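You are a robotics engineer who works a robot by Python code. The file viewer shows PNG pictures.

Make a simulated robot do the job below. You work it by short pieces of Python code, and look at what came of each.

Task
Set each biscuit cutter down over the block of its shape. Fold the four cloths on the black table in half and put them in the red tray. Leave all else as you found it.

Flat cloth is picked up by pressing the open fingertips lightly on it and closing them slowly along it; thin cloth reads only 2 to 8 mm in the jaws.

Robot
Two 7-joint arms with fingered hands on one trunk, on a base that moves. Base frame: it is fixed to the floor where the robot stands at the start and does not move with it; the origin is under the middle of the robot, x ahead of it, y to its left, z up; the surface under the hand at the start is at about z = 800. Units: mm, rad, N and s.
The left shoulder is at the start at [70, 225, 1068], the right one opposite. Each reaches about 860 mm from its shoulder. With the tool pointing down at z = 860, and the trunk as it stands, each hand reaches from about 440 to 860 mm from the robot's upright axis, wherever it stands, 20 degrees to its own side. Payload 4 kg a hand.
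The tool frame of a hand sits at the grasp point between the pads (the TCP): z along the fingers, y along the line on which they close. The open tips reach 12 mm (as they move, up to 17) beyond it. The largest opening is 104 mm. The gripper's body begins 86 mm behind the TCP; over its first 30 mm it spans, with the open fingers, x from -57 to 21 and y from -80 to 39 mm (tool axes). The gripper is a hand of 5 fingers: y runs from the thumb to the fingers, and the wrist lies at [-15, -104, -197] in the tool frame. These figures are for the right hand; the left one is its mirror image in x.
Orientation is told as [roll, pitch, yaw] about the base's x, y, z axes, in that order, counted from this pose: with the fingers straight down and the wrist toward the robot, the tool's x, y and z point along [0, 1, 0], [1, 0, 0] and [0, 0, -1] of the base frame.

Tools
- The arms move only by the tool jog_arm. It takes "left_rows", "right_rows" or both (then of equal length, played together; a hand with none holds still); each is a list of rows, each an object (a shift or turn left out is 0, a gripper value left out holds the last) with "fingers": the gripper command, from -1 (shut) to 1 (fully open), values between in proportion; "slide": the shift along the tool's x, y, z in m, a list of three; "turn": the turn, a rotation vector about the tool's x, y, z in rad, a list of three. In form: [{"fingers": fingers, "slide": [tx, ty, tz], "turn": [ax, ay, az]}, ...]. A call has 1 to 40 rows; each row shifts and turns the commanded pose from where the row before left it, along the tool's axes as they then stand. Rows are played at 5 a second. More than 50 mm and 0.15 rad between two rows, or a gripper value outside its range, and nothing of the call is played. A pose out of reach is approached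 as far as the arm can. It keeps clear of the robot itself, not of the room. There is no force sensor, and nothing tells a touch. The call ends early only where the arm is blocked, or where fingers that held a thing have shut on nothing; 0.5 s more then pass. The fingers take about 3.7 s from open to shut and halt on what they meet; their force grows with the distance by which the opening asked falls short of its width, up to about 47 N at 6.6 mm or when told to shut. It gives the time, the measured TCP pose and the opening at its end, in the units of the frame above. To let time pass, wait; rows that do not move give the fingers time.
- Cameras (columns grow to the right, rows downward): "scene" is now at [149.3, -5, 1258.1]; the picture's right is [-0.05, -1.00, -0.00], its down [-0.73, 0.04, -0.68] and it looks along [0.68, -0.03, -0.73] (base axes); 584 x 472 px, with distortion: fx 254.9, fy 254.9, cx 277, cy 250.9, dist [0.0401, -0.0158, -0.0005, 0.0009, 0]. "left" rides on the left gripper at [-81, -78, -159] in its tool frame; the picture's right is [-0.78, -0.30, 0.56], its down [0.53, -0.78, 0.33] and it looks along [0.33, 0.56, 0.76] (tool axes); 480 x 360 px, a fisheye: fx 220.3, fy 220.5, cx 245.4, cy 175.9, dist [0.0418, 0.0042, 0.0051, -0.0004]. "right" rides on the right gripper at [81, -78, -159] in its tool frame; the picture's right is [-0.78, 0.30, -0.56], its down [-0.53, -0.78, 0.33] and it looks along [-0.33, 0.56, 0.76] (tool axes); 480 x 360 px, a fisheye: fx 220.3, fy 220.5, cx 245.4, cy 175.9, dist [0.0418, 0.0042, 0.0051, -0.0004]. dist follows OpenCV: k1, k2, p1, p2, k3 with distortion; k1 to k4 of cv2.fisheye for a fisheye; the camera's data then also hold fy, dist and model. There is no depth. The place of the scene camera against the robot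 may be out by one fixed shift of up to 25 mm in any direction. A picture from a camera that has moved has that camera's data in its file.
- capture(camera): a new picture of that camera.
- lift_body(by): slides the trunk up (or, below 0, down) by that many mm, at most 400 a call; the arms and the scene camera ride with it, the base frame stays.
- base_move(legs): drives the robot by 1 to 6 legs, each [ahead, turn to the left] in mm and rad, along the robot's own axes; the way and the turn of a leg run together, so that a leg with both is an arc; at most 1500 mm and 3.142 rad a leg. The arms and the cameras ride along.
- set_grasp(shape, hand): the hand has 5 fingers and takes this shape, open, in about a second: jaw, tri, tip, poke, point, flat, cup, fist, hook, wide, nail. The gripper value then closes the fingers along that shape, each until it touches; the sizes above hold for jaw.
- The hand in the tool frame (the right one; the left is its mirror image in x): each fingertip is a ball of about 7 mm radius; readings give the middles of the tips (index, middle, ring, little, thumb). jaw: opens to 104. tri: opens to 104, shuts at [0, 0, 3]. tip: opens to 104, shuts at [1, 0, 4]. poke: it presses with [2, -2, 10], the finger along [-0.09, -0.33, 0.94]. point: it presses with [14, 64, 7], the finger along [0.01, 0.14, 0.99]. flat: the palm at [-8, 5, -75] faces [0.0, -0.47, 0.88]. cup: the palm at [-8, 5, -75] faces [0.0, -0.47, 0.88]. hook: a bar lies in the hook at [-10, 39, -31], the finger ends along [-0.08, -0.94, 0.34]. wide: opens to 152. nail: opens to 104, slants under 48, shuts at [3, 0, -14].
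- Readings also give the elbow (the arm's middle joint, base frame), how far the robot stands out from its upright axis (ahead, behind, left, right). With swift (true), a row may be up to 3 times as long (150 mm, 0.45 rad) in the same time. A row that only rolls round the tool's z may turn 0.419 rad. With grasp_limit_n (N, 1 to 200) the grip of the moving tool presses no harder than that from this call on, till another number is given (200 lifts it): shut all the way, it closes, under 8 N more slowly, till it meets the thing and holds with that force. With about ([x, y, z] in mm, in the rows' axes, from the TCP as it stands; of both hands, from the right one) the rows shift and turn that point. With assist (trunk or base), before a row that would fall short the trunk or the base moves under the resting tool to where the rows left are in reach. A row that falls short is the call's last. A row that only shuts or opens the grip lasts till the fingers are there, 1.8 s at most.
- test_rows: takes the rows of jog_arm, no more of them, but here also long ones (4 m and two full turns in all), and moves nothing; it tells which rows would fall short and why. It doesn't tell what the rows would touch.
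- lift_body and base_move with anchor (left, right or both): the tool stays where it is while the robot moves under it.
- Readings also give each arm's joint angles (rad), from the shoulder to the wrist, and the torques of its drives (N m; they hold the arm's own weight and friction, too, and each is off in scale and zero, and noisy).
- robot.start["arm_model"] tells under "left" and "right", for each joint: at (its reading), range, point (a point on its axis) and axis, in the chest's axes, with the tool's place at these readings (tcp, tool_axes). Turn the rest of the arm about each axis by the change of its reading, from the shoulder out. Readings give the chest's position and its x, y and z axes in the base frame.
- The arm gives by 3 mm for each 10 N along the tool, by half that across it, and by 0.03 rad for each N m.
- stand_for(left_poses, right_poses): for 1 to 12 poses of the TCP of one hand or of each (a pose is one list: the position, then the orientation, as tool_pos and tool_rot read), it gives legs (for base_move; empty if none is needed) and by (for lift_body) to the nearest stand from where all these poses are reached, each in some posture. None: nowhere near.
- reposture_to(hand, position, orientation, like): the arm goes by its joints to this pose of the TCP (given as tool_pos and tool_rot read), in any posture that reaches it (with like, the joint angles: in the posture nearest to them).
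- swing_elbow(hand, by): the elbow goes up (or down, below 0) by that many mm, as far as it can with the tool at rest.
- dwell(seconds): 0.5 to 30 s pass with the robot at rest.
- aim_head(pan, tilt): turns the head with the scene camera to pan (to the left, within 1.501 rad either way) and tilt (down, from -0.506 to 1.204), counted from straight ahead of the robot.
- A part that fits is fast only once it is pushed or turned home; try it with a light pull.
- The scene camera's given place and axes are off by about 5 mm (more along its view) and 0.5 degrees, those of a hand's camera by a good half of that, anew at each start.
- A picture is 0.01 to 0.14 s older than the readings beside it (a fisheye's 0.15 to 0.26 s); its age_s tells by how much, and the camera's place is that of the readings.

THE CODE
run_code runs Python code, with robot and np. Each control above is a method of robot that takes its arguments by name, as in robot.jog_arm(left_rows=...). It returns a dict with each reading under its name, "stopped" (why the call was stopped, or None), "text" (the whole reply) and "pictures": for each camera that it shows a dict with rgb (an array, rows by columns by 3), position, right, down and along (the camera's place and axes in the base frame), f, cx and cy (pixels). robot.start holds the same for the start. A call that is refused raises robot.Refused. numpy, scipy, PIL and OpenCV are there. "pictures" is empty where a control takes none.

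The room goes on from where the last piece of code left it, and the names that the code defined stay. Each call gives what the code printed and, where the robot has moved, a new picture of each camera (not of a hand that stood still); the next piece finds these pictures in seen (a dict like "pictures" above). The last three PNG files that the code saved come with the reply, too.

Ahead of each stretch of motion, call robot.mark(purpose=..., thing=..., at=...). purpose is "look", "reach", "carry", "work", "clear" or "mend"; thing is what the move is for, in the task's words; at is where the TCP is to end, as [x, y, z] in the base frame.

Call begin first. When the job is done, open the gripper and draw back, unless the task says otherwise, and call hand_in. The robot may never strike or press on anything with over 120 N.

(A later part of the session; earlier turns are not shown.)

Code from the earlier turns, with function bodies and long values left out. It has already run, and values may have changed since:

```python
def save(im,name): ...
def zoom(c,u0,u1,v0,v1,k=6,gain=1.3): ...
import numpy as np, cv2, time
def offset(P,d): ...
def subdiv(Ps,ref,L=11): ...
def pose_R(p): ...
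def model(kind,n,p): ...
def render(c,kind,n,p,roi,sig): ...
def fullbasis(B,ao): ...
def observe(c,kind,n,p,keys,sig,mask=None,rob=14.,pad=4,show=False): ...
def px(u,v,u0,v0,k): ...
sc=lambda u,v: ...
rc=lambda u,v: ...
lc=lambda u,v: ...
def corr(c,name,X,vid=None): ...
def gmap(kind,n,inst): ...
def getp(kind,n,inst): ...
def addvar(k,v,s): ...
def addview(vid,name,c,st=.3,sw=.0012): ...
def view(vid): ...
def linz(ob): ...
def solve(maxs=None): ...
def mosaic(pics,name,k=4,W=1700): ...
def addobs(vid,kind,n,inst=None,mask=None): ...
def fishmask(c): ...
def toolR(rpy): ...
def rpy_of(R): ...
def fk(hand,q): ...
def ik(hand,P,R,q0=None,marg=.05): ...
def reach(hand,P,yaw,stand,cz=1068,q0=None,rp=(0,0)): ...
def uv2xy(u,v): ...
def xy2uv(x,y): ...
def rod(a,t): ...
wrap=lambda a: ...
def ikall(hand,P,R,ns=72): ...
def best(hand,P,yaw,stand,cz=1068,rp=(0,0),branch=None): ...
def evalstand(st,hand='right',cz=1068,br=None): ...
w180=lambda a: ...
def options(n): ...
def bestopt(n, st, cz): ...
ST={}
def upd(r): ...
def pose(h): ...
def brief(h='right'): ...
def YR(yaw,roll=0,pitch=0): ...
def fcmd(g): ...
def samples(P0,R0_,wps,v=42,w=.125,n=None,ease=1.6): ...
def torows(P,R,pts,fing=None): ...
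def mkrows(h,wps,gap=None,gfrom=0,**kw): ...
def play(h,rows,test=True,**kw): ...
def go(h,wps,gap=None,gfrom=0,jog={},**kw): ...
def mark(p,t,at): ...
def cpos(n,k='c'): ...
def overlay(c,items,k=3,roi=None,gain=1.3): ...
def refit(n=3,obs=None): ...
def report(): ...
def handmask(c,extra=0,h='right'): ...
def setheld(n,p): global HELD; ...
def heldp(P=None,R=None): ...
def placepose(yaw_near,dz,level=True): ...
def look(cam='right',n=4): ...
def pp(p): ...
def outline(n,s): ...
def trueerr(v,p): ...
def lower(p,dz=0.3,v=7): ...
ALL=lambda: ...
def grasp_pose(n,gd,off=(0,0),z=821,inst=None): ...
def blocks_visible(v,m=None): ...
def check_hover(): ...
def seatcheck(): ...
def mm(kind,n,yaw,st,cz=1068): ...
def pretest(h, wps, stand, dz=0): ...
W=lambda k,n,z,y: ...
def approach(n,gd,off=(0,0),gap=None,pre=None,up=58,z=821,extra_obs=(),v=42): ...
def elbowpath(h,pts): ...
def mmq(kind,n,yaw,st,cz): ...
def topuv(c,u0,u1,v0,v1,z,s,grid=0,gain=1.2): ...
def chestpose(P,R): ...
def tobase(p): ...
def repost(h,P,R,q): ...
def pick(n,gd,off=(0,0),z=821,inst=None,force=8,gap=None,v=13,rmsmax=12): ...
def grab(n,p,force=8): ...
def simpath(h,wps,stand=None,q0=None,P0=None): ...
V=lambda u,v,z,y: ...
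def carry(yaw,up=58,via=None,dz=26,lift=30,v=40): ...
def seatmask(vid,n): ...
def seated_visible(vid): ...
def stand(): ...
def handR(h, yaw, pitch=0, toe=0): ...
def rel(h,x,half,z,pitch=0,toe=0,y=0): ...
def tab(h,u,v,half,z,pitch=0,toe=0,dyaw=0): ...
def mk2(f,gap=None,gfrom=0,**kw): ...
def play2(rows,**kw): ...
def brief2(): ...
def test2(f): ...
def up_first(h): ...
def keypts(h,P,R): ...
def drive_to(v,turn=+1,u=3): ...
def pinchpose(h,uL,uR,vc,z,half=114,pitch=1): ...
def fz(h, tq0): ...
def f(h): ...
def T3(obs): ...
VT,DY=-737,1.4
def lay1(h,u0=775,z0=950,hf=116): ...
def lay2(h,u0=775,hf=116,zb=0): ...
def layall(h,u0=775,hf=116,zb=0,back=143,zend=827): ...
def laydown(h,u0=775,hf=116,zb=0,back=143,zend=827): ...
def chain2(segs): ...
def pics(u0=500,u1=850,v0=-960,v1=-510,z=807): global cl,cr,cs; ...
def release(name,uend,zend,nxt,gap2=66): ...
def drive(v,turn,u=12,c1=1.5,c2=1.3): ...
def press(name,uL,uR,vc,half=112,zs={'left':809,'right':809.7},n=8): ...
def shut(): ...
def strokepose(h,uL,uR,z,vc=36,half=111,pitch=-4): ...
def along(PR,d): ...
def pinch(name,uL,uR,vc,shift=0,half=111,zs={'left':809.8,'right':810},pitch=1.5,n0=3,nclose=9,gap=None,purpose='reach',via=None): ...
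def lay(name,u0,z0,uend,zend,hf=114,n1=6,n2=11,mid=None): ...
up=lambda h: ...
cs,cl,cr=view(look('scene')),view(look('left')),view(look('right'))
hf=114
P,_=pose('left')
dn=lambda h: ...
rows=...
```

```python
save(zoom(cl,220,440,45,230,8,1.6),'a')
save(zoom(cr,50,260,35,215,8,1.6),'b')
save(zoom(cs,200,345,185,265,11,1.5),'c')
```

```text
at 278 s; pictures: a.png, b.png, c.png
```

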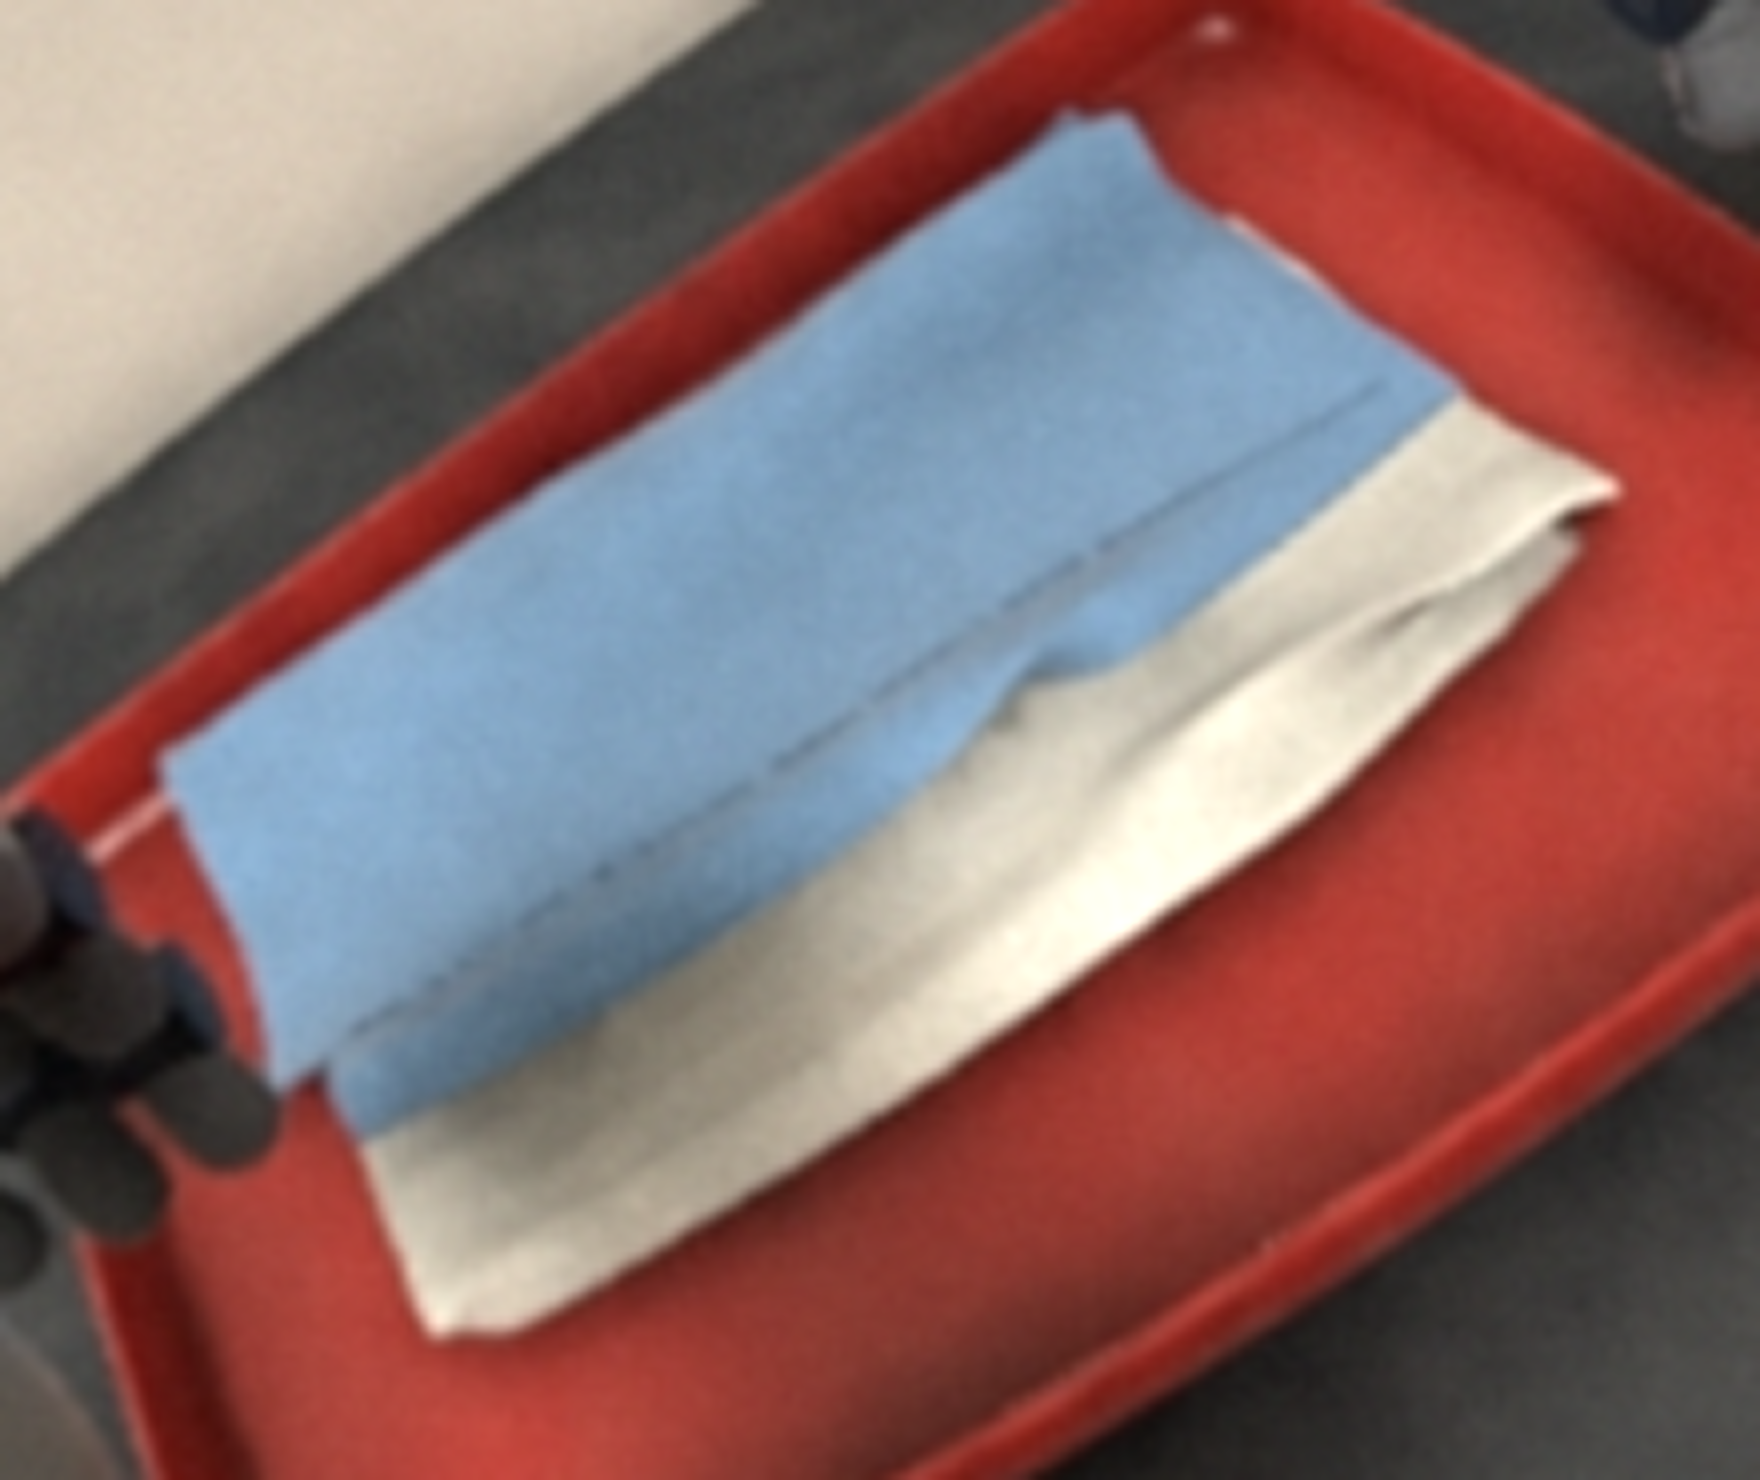

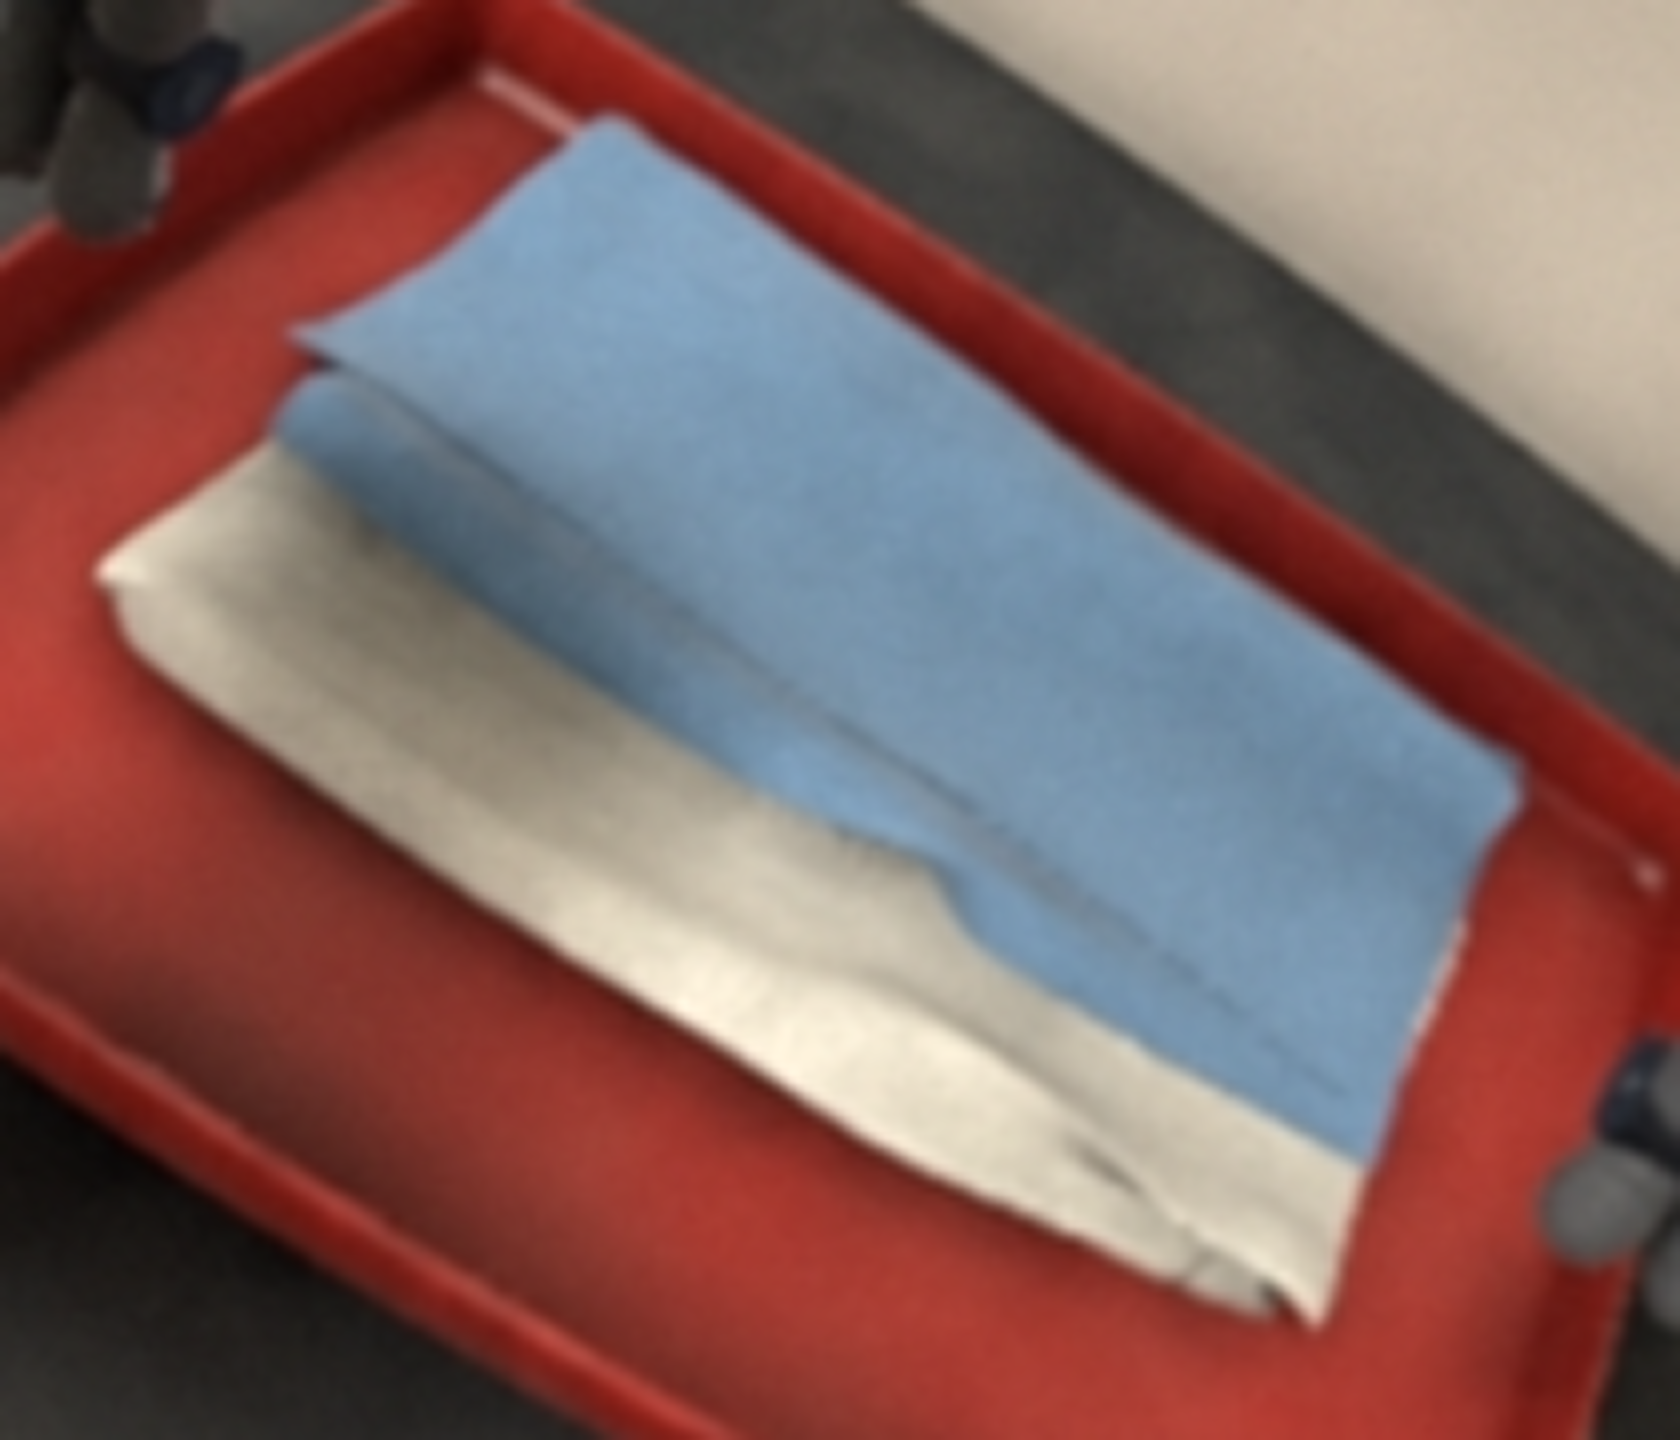

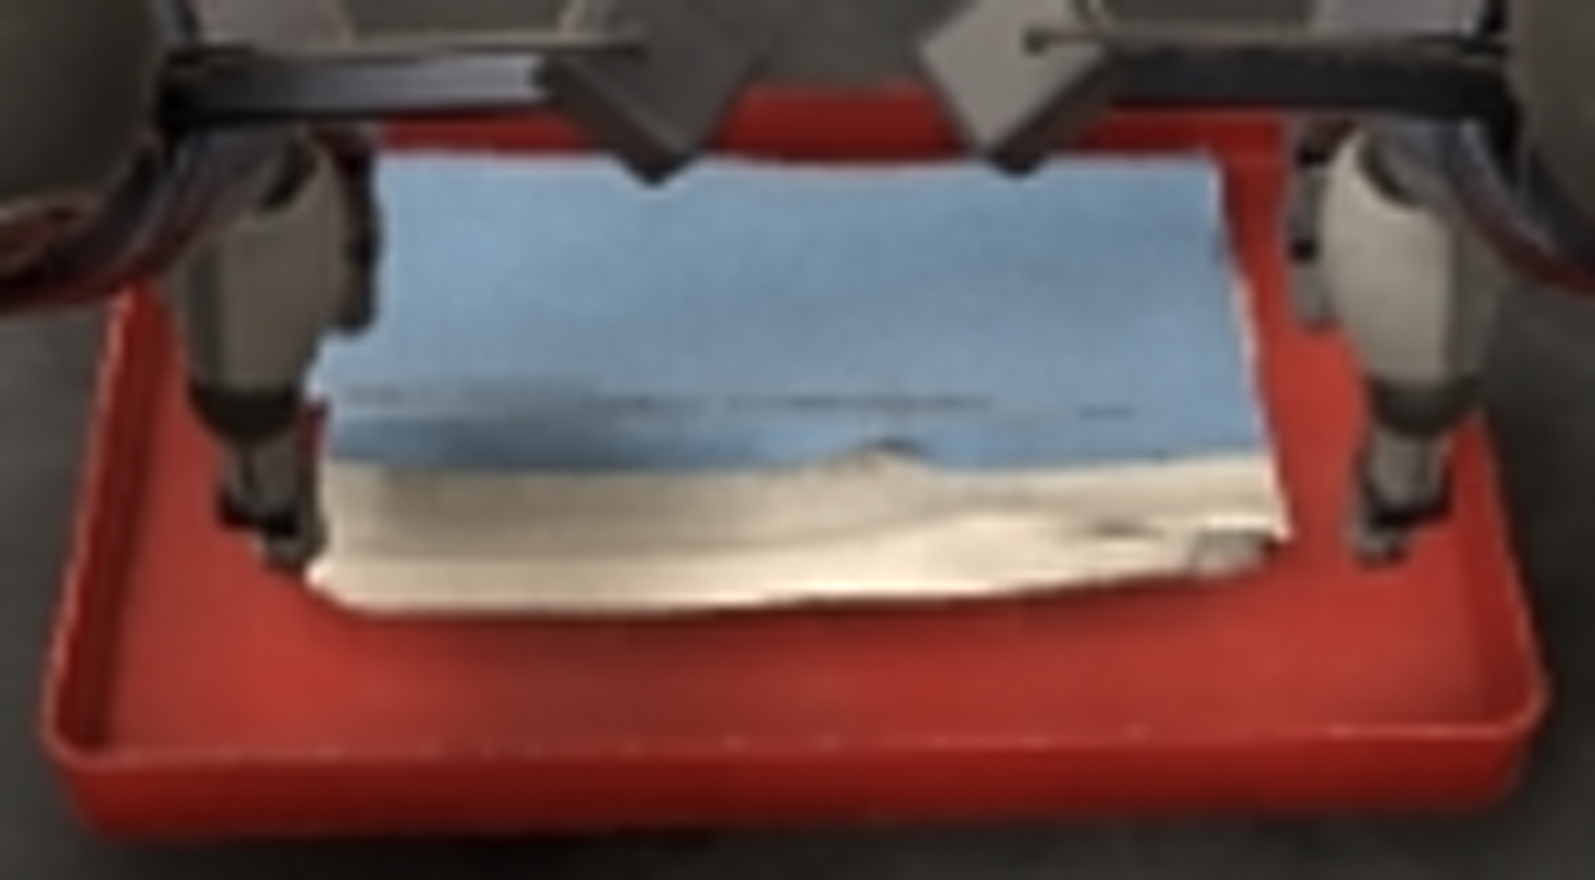

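```python
L=lambda x,y:(cl,px(x,y,220,45,8)); R_=lambda x,y:(cr,px(x,y,50,35,8)); S=lambda x,y:(cs,px(x,y,200,185,11))
for n,o in [('blue top hem L',[L(275,1095),R_(288,335),S(303,397)]),('blue low hem L',[L(362,1140),R_(275,440),S(322,462)]),('blue hem R',[L(1465,392),R_(1368,1168),S(1265,452)]),
 ('blue fold L',[L(160,765),R_(612,115)]),('blue fold R',[L(1130,112),R_(1525,775),S(1215,155)]),('white fold L',[L(435,1338),R_(97,575),S(308,575)]),('white fold R',[L(1622,490),R_(1320,1330),S(1290,535)]),('tray glint R',[L(1213,27),R_(1648,877)])]:
    p,e=T3(o); print(n,p,np.round([np.linalg.norm(x) for x in e],1))
```

```text
blue top hem L [ 690.6 -603.8  825.4] [0.5 0.9 0.6]
blue low hem L [ 685.1 -607.6  804.5] [0.5 0.5 0.2]
blue hem R [ 679.6 -864.   812.8] [0.4 1.1 0.6]
blue fold L [ 787.2 -605.3  826.4] [0.7 0.7]
blue fold R [ 760.1 -852.5  844.4] [2.2 1.9 0.4]
white fold L [ 633.9 -610.9  816. ] [0.6 0.5 0.1]
white fold R [ 638.9 -864.4  823.4] [0.2 0.5 0.2]
tray glint R [ 796.7 -901.   812.7] [0. 0.]
at 278 s; pictures: none, as the robot has not moved
```

```python
mark('reach','pink cloth',list(tab('left',568,322,113,933)[0]))
r=drive(320,+1,u=6,c1=0,c2=0)
pics(230,590,150,530,803)
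```

```text
[[0.0, 1.5933512429102752], [1062.418462606227, 0.0], [0.0, -1.586319824605643]]
left uv [550.3 460.7 932.2] rpy [ 0.2 -3.1 -1.2] gap 48.0 elb [ 312.  754. 1057.] q [ 1.04  0.62 -1.14  1.95  0.56 -1.52  1.13] tq [14.31, 2.54, 6.62, 1.28, -0.84, 0.36, 0.06]
right uv [545.7 233.7 933.8] rpy [-0.1 -3.1 -1.1] gap 48.6 elb [ 306.  -63. 1109.] q [ 1.25  0.67 -1.39  1.95  0.66 -1.41  1.27] tq [16.7, 1.51, 7.58, 2.0, -0.8, 0.06, -0.02]
 t 291.1 chest [ -11.7  359.9 1191.8] hd -1.29 stopped None
at 291 s; pictures: scene, right, left, a.png, b.png, c.png
```

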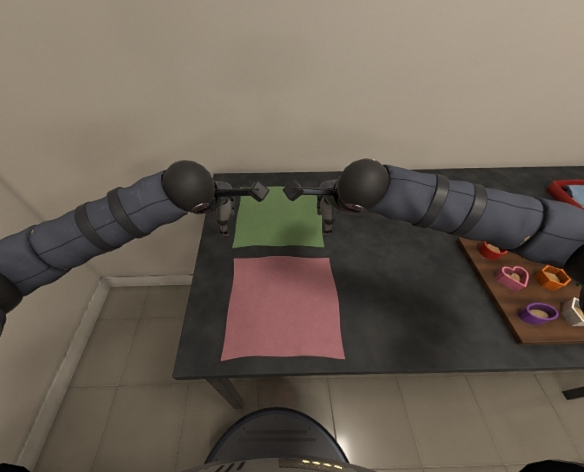

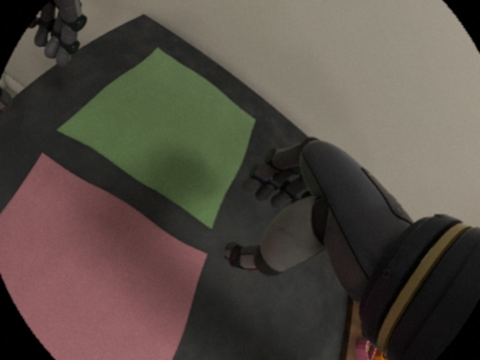

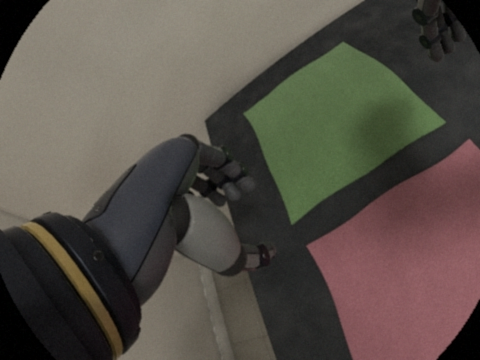

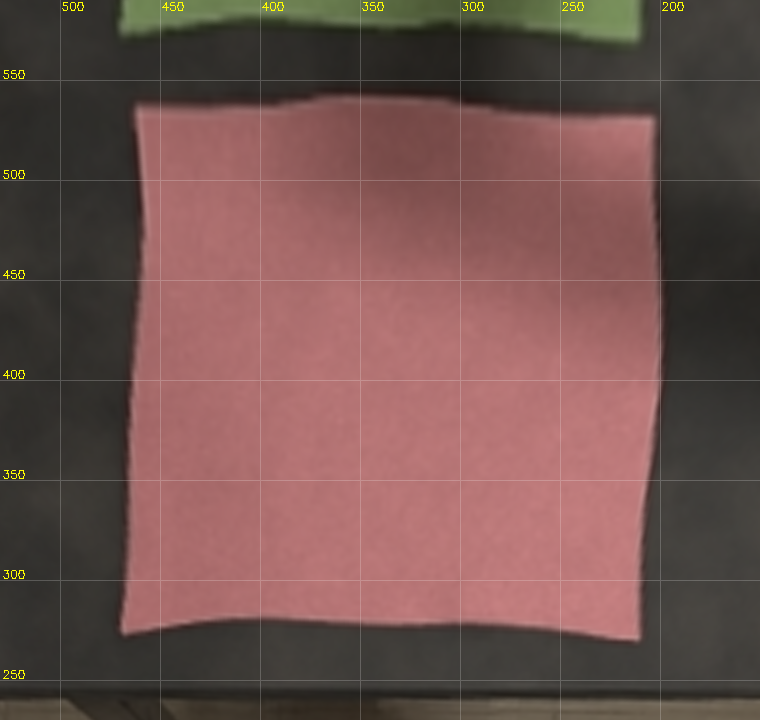

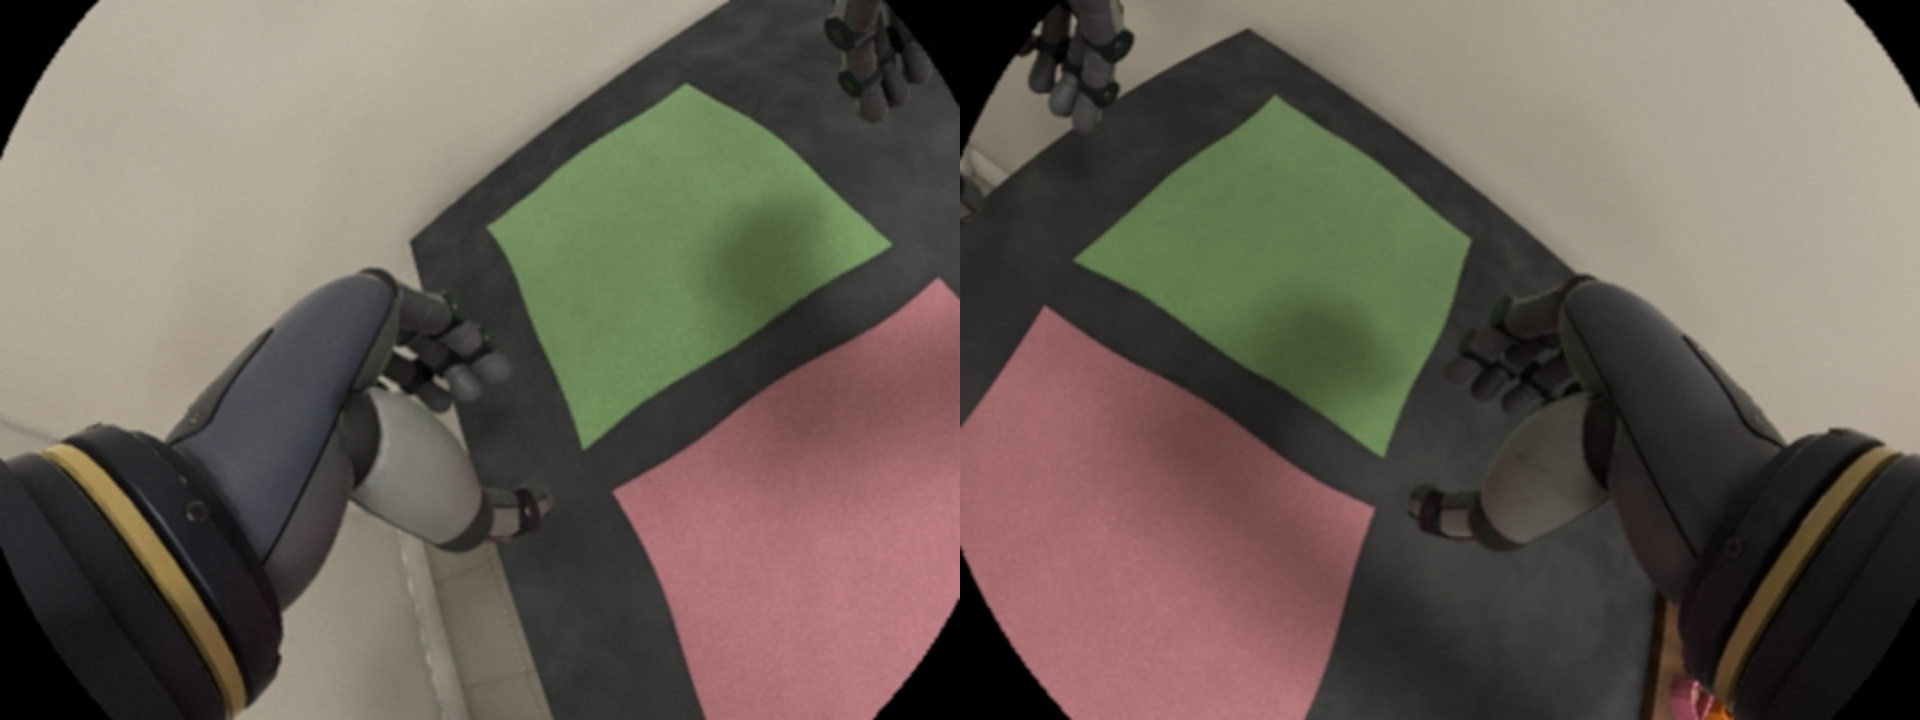

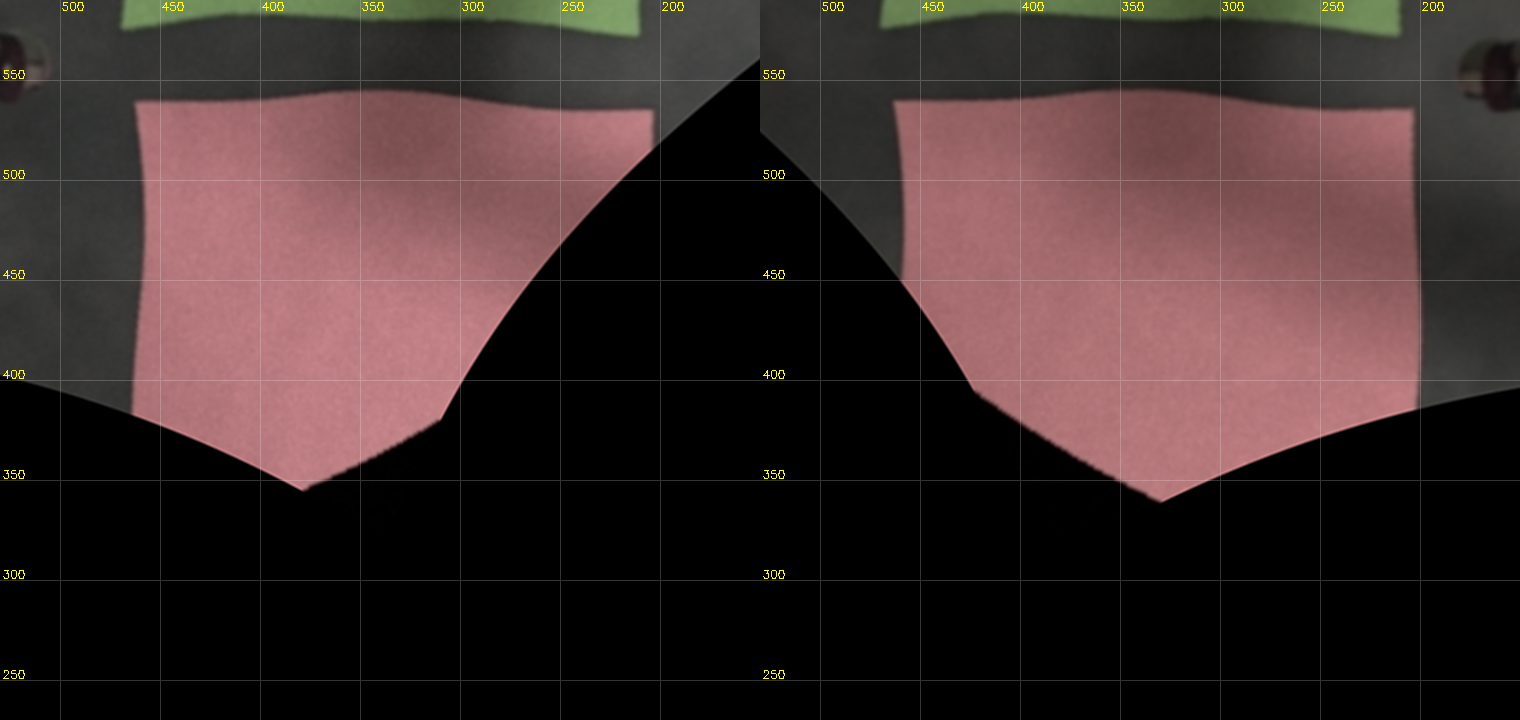

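```python
r=pinch('pink cloth',424,420.5,331.5,shift=7,pitch=1.3,n0=7,via=(856,10))
pics(230,590,150,530,803)
```

```text
left uv [421.7 442.2 812.2] rpy [ 0.1 -1.1 -1. ] gap 0.0 elb [256. 764. 994.] q [ 0.75  0.65 -1.36  2.16  0.21 -1.54  1.39] tq [11.01, 3.96, 5.6, 0.65, -1.19, -0.2, 0.05]
right uv [418.6 221.1 812.5] rpy [ 0.1 -1.4 -1. ] gap 0.0 elb [ 247.  -93. 1049.] q [ 0.95  0.8  -1.57  2.2   0.28 -1.41  1.52] tq [12.67, 4.11, 5.94, 2.27, -0.87, -0.26, -0.07]
 t 298.3 chest [ -13.5  359.6 1191.9] hd -1.25 stopped None
[[-6.9, 0.6, 3.4], [10.9, -5.3, 2.6], [27.2, -1.2, 0.1], [41.4, 1.9, -12.0], [-2.7, -12.4, 1.9]] [[7.2, -1.1, 3.5], [-10.9, 2.2, 3.7], [-28.7, 0.5, 0.5], [-43.2, 2.1, -12.4], [-2.1, -9.2, 0.0]]
at 298 s; pictures: scene, right, left, a.png, b.png, c.png
```

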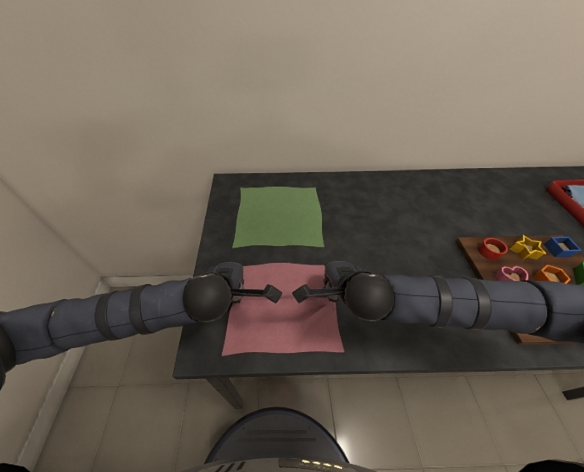

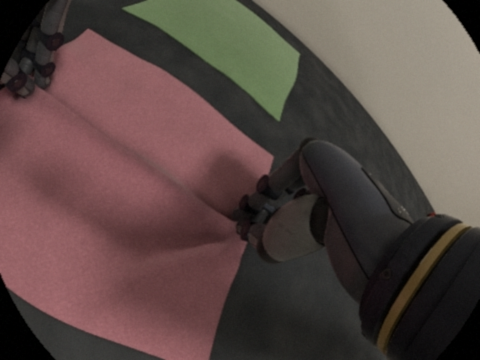

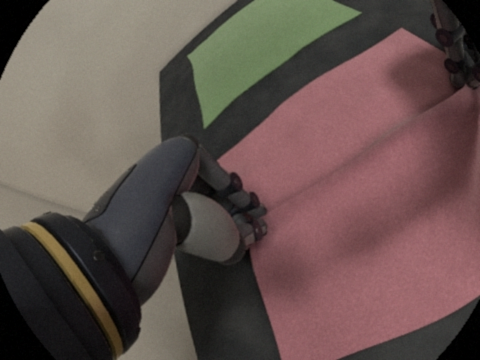

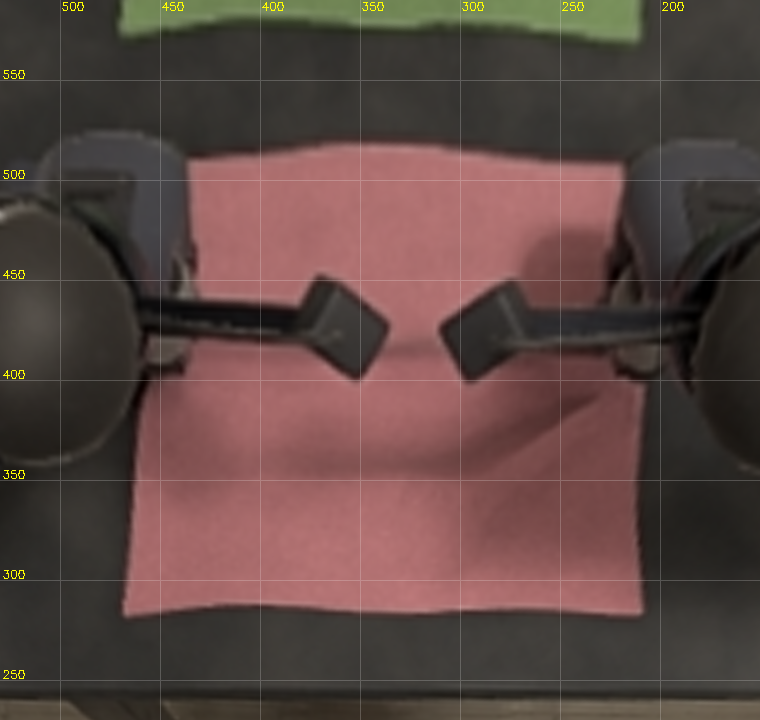

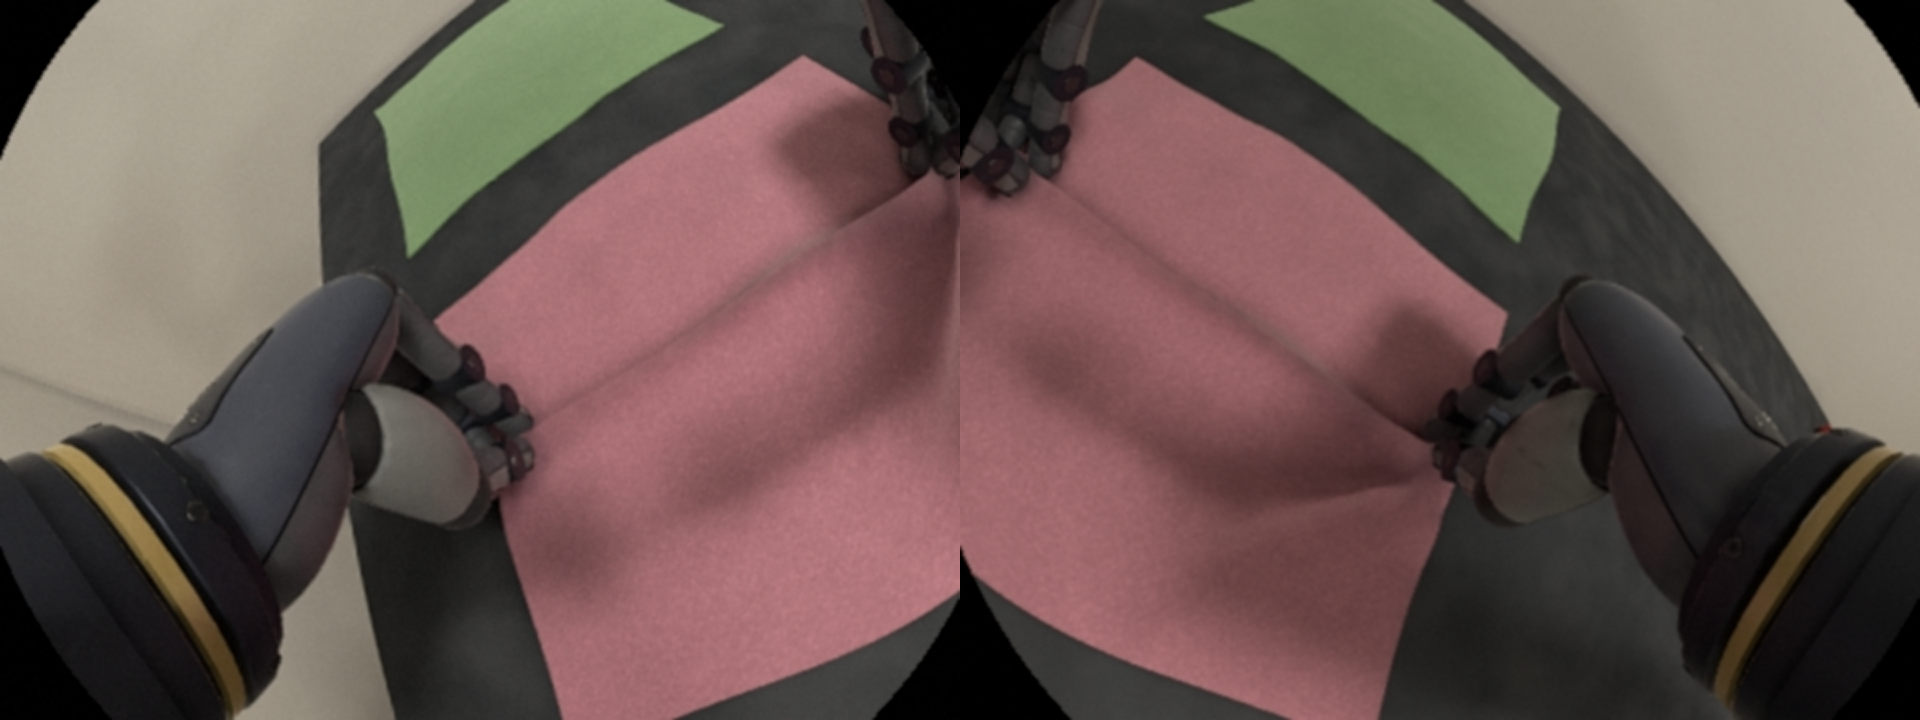

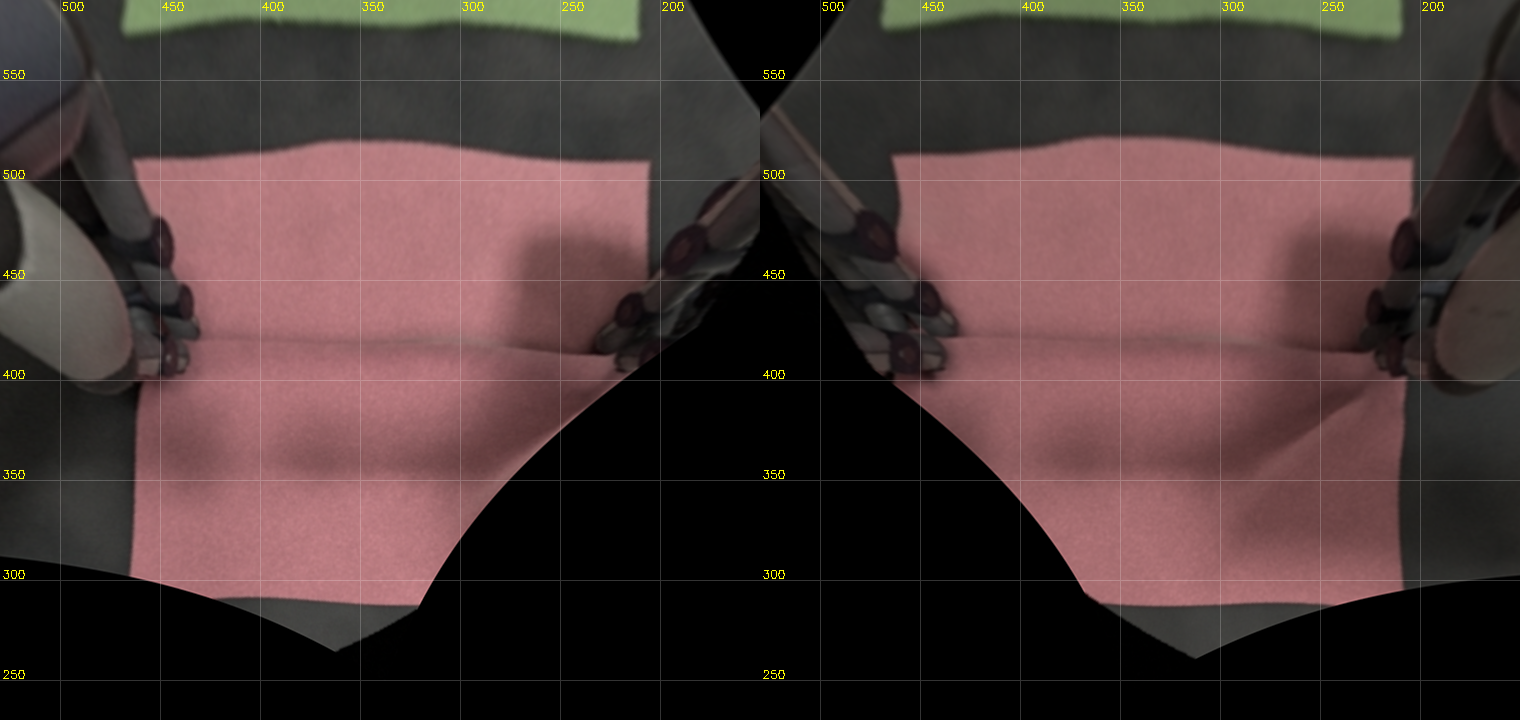

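```python
mark('work','pink cloth',list(rel('left',530,113,1020,4)[0]))
rows=chain2([(lambda h:[pinchpose(h,422,418.5,331.5,828,half=111,pitch=1.3),pinchpose(h,432,429,333,890,half=112,pitch=2),pinchpose(h,462,458,338,955,half=113,pitch=3),rel(h,530,113,1020,4)],dict(n=13))])
r=play2(rows); print(ST['left_fingertips'],ST['right_fingertips'])
def hangpics():
    global cs,cl,cr
    cs,cl,cr=view(look('scene')),view(look('left')),view(look('right'))
    save(zoom(cs,190,370,160,290,6,1.4),'a')
    save(np.hstack([zoom(cl,230,480,50,290,4,1.4),zoom(cr,0,250,50,290,4,1.4)]),'b')
hangpics()
```

```text
left uv [ 520.4  460.9 1018.4] rpy [-0.1 -4.3 -1.2] gap 0.0 elb [ 325.  754. 1084.] q [ 1.14  0.61 -1.02  2.1   0.68 -1.74  1.13] tq [14.39, 2.75, 6.82, 0.43, -0.99, 0.09, 0.01]
right uv [ 515.5  234.9 1017.3] rpy [ 0.1 -4.  -1.2] gap 0.0 elb [ 310.  -69. 1142.] q [ 1.36  0.7  -1.28  2.09  0.81 -1.6   1.28] tq [16.19, 2.28, 7.59, 1.38, -0.81, -0.07, -0.08]
 t 301.9 chest [ -11.8  359.4 1192.4] hd -1.24 stopped None
[[-7.0, 2.1, 3.8], [10.9, -5.3, 2.6], [27.2, -1.2, 0.1], [41.4, 1.9, -12.0], [-2.1, -11.0, 1.6]] [[7.2, -1.1, 3.5], [-10.9, 2.2, 3.7], [-28.7, 0.5, 0.5], [-43.2, 2.1, -12.4], [-2.5, -8.1, -0.2]]
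at 302 s; pictures: scene, right, left, a.png, b.png
```

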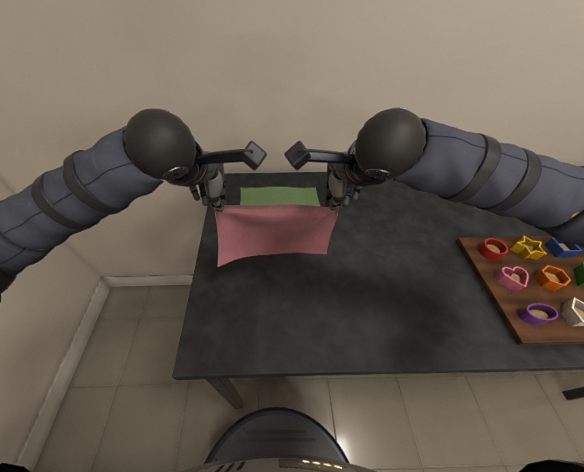

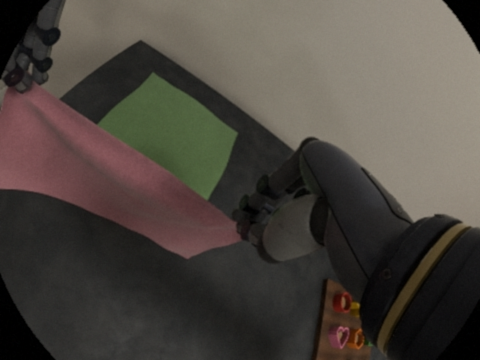

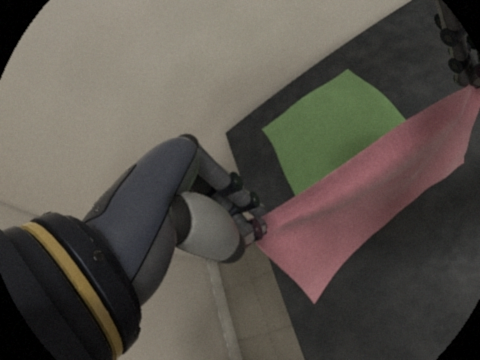

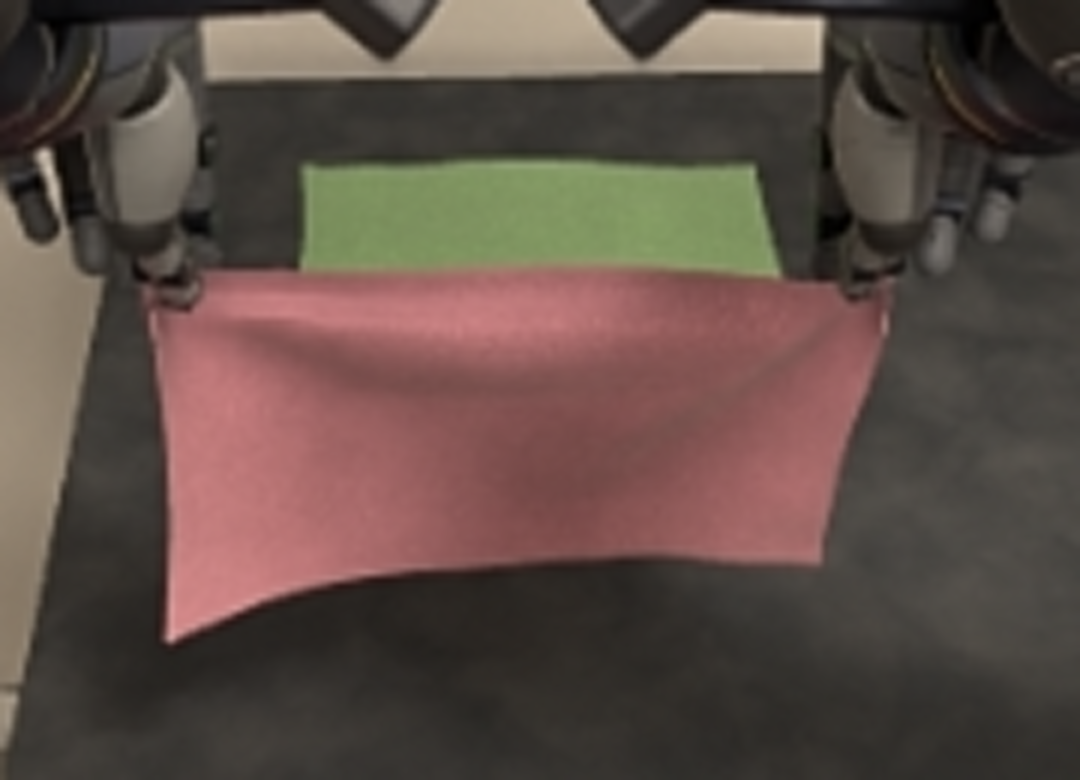

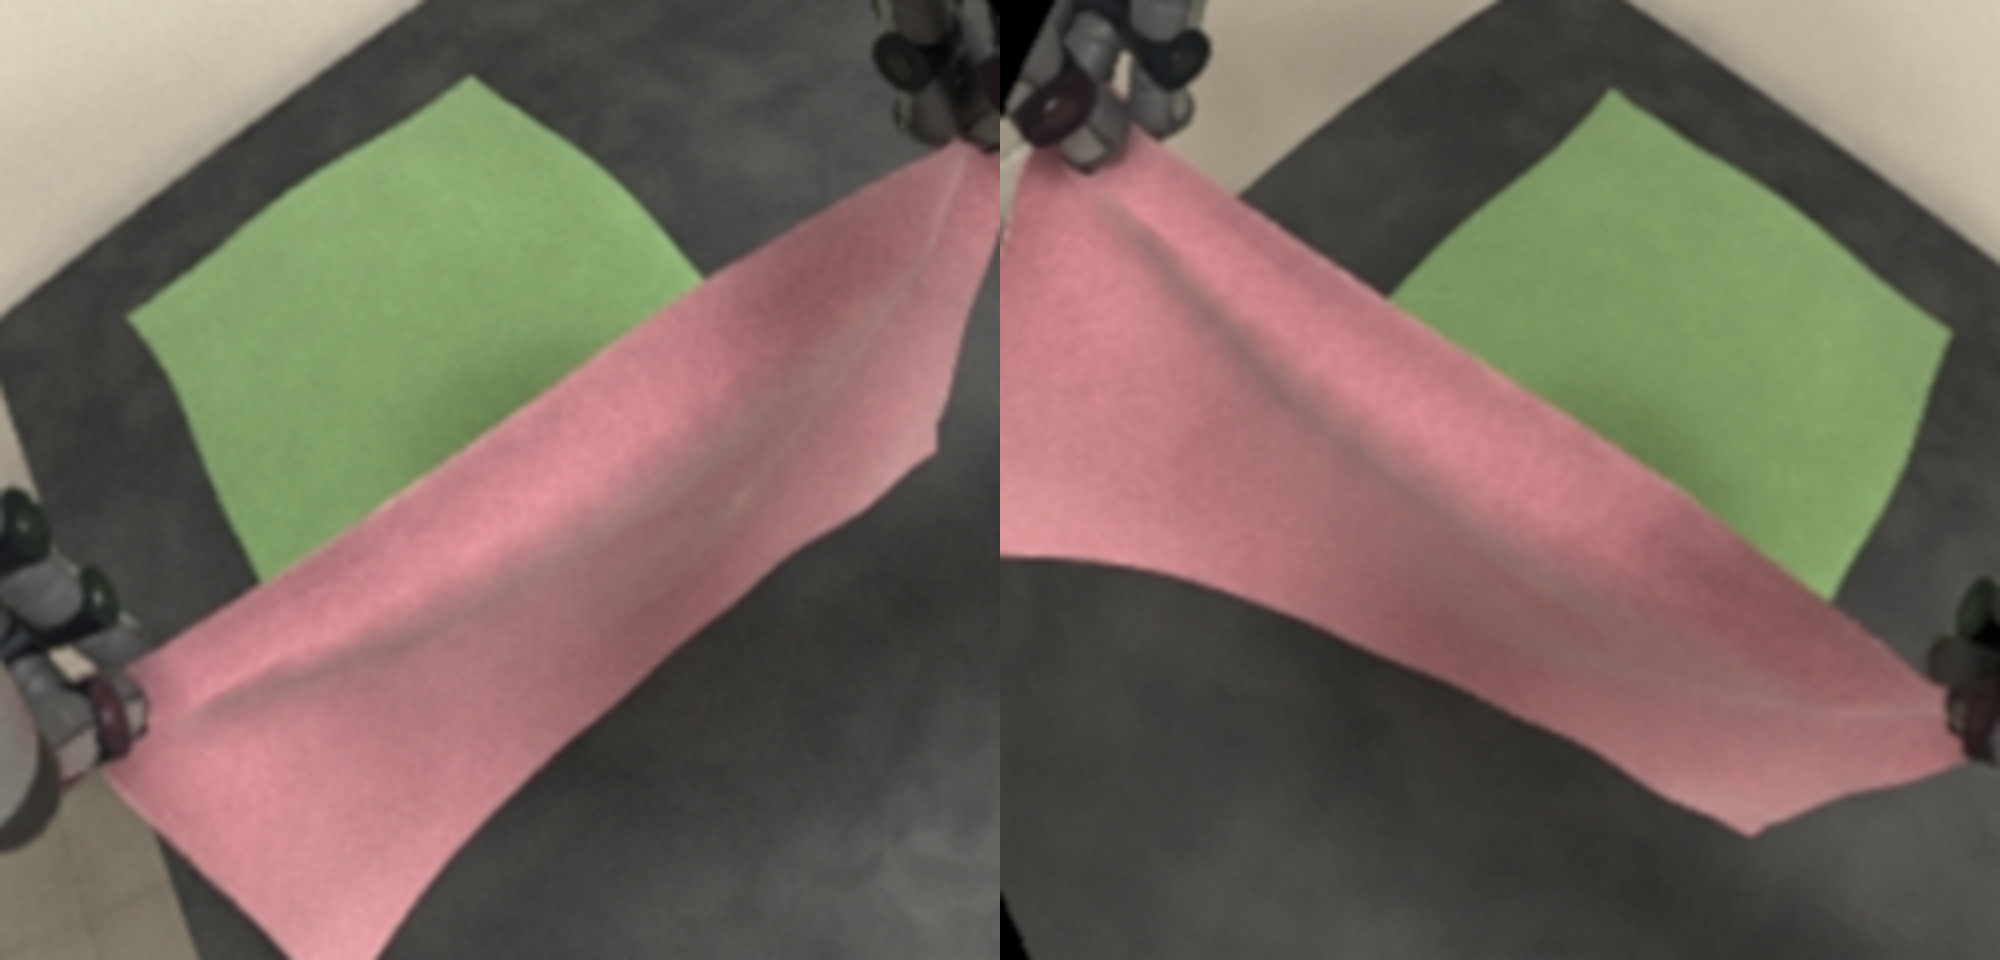

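```python
a=T3([(cs,px(168,643,190,160,6)),(cl,(315,303.5))]); b=T3([(cs,px(820,563,190,160,6)),(cl,px(935,452,230,50,4)),(cr,px(752,835,0,50,4))])
print(a,b)
assert min(a[0][2],b[0][2])>866
mark('carry','pink cloth',list(tab('left',550,-737,113,1018)[0]))
r=drive(-722,-1,u=22,c1=0.5,c2=0.5)
print(ST['left_fingertips'],ST['right_fingertips'])
hangpics()
save(np.hstack([topuv(cl,500,850,-960,-510,807,2.0,grid=50),topuv(cr,500,850,-960,-510,807,2.0,grid=50)]),'c')
```

```text
(array([436.7, 474.4, 908.3]), [array([0.3, 0.1]), array([-0.6,  0.2])]) (array([490.8, 226.3, 876.5]), [array([ 0.2, -0.1]), array([-0.3, -0.3]), array([-0.4,  0.4])])
[[0.0, -1.509121117011559], [1081.9583700463058, 0.0], [0.0, 1.5482816471511252]]
left uv [ 579.  -582.6 1018.4] rpy [-0.1 -4.3  3. ] gap 0.0 elb [ 363. -306. 1084.] q [ 1.13  0.61 -1.01  2.1   0.68 -1.74  1.13] tq [13.84, 3.75, 6.83, -0.17, -1.06, -0.13, -0.12]
right uv [ 591.3 -808.6 1016.8] rpy [ 0.1 -4.   3. ] gap 0.0 elb [  408. -1127.  1142.] q [ 1.36  0.7  -1.28  2.09  0.81 -1.6   1.28] tq [16.31, 3.15, 7.55, 1.09, -0.85, -0.46, -0.16]
 t 315.8 chest [  56.  -722.9 1192.4] hd 2.98 stopped None
[[-7.0, 2.1, 3.8], [10.9, -5.3, 2.6], [27.2, -1.2, 0.1], [41.4, 1.9, -12.0], [-0.7, -10.4, 1.8]] [[5.8, -2.5, 2.5], [-13.0, 3.6, 2.9], [-28.7, 0.5, 0.5], [-43.2, 2.1, -12.4], [-4.1, -5.2, 0.2]]
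at 316 s; pictures: scene, right, left, a.png, b.png, c.png
```

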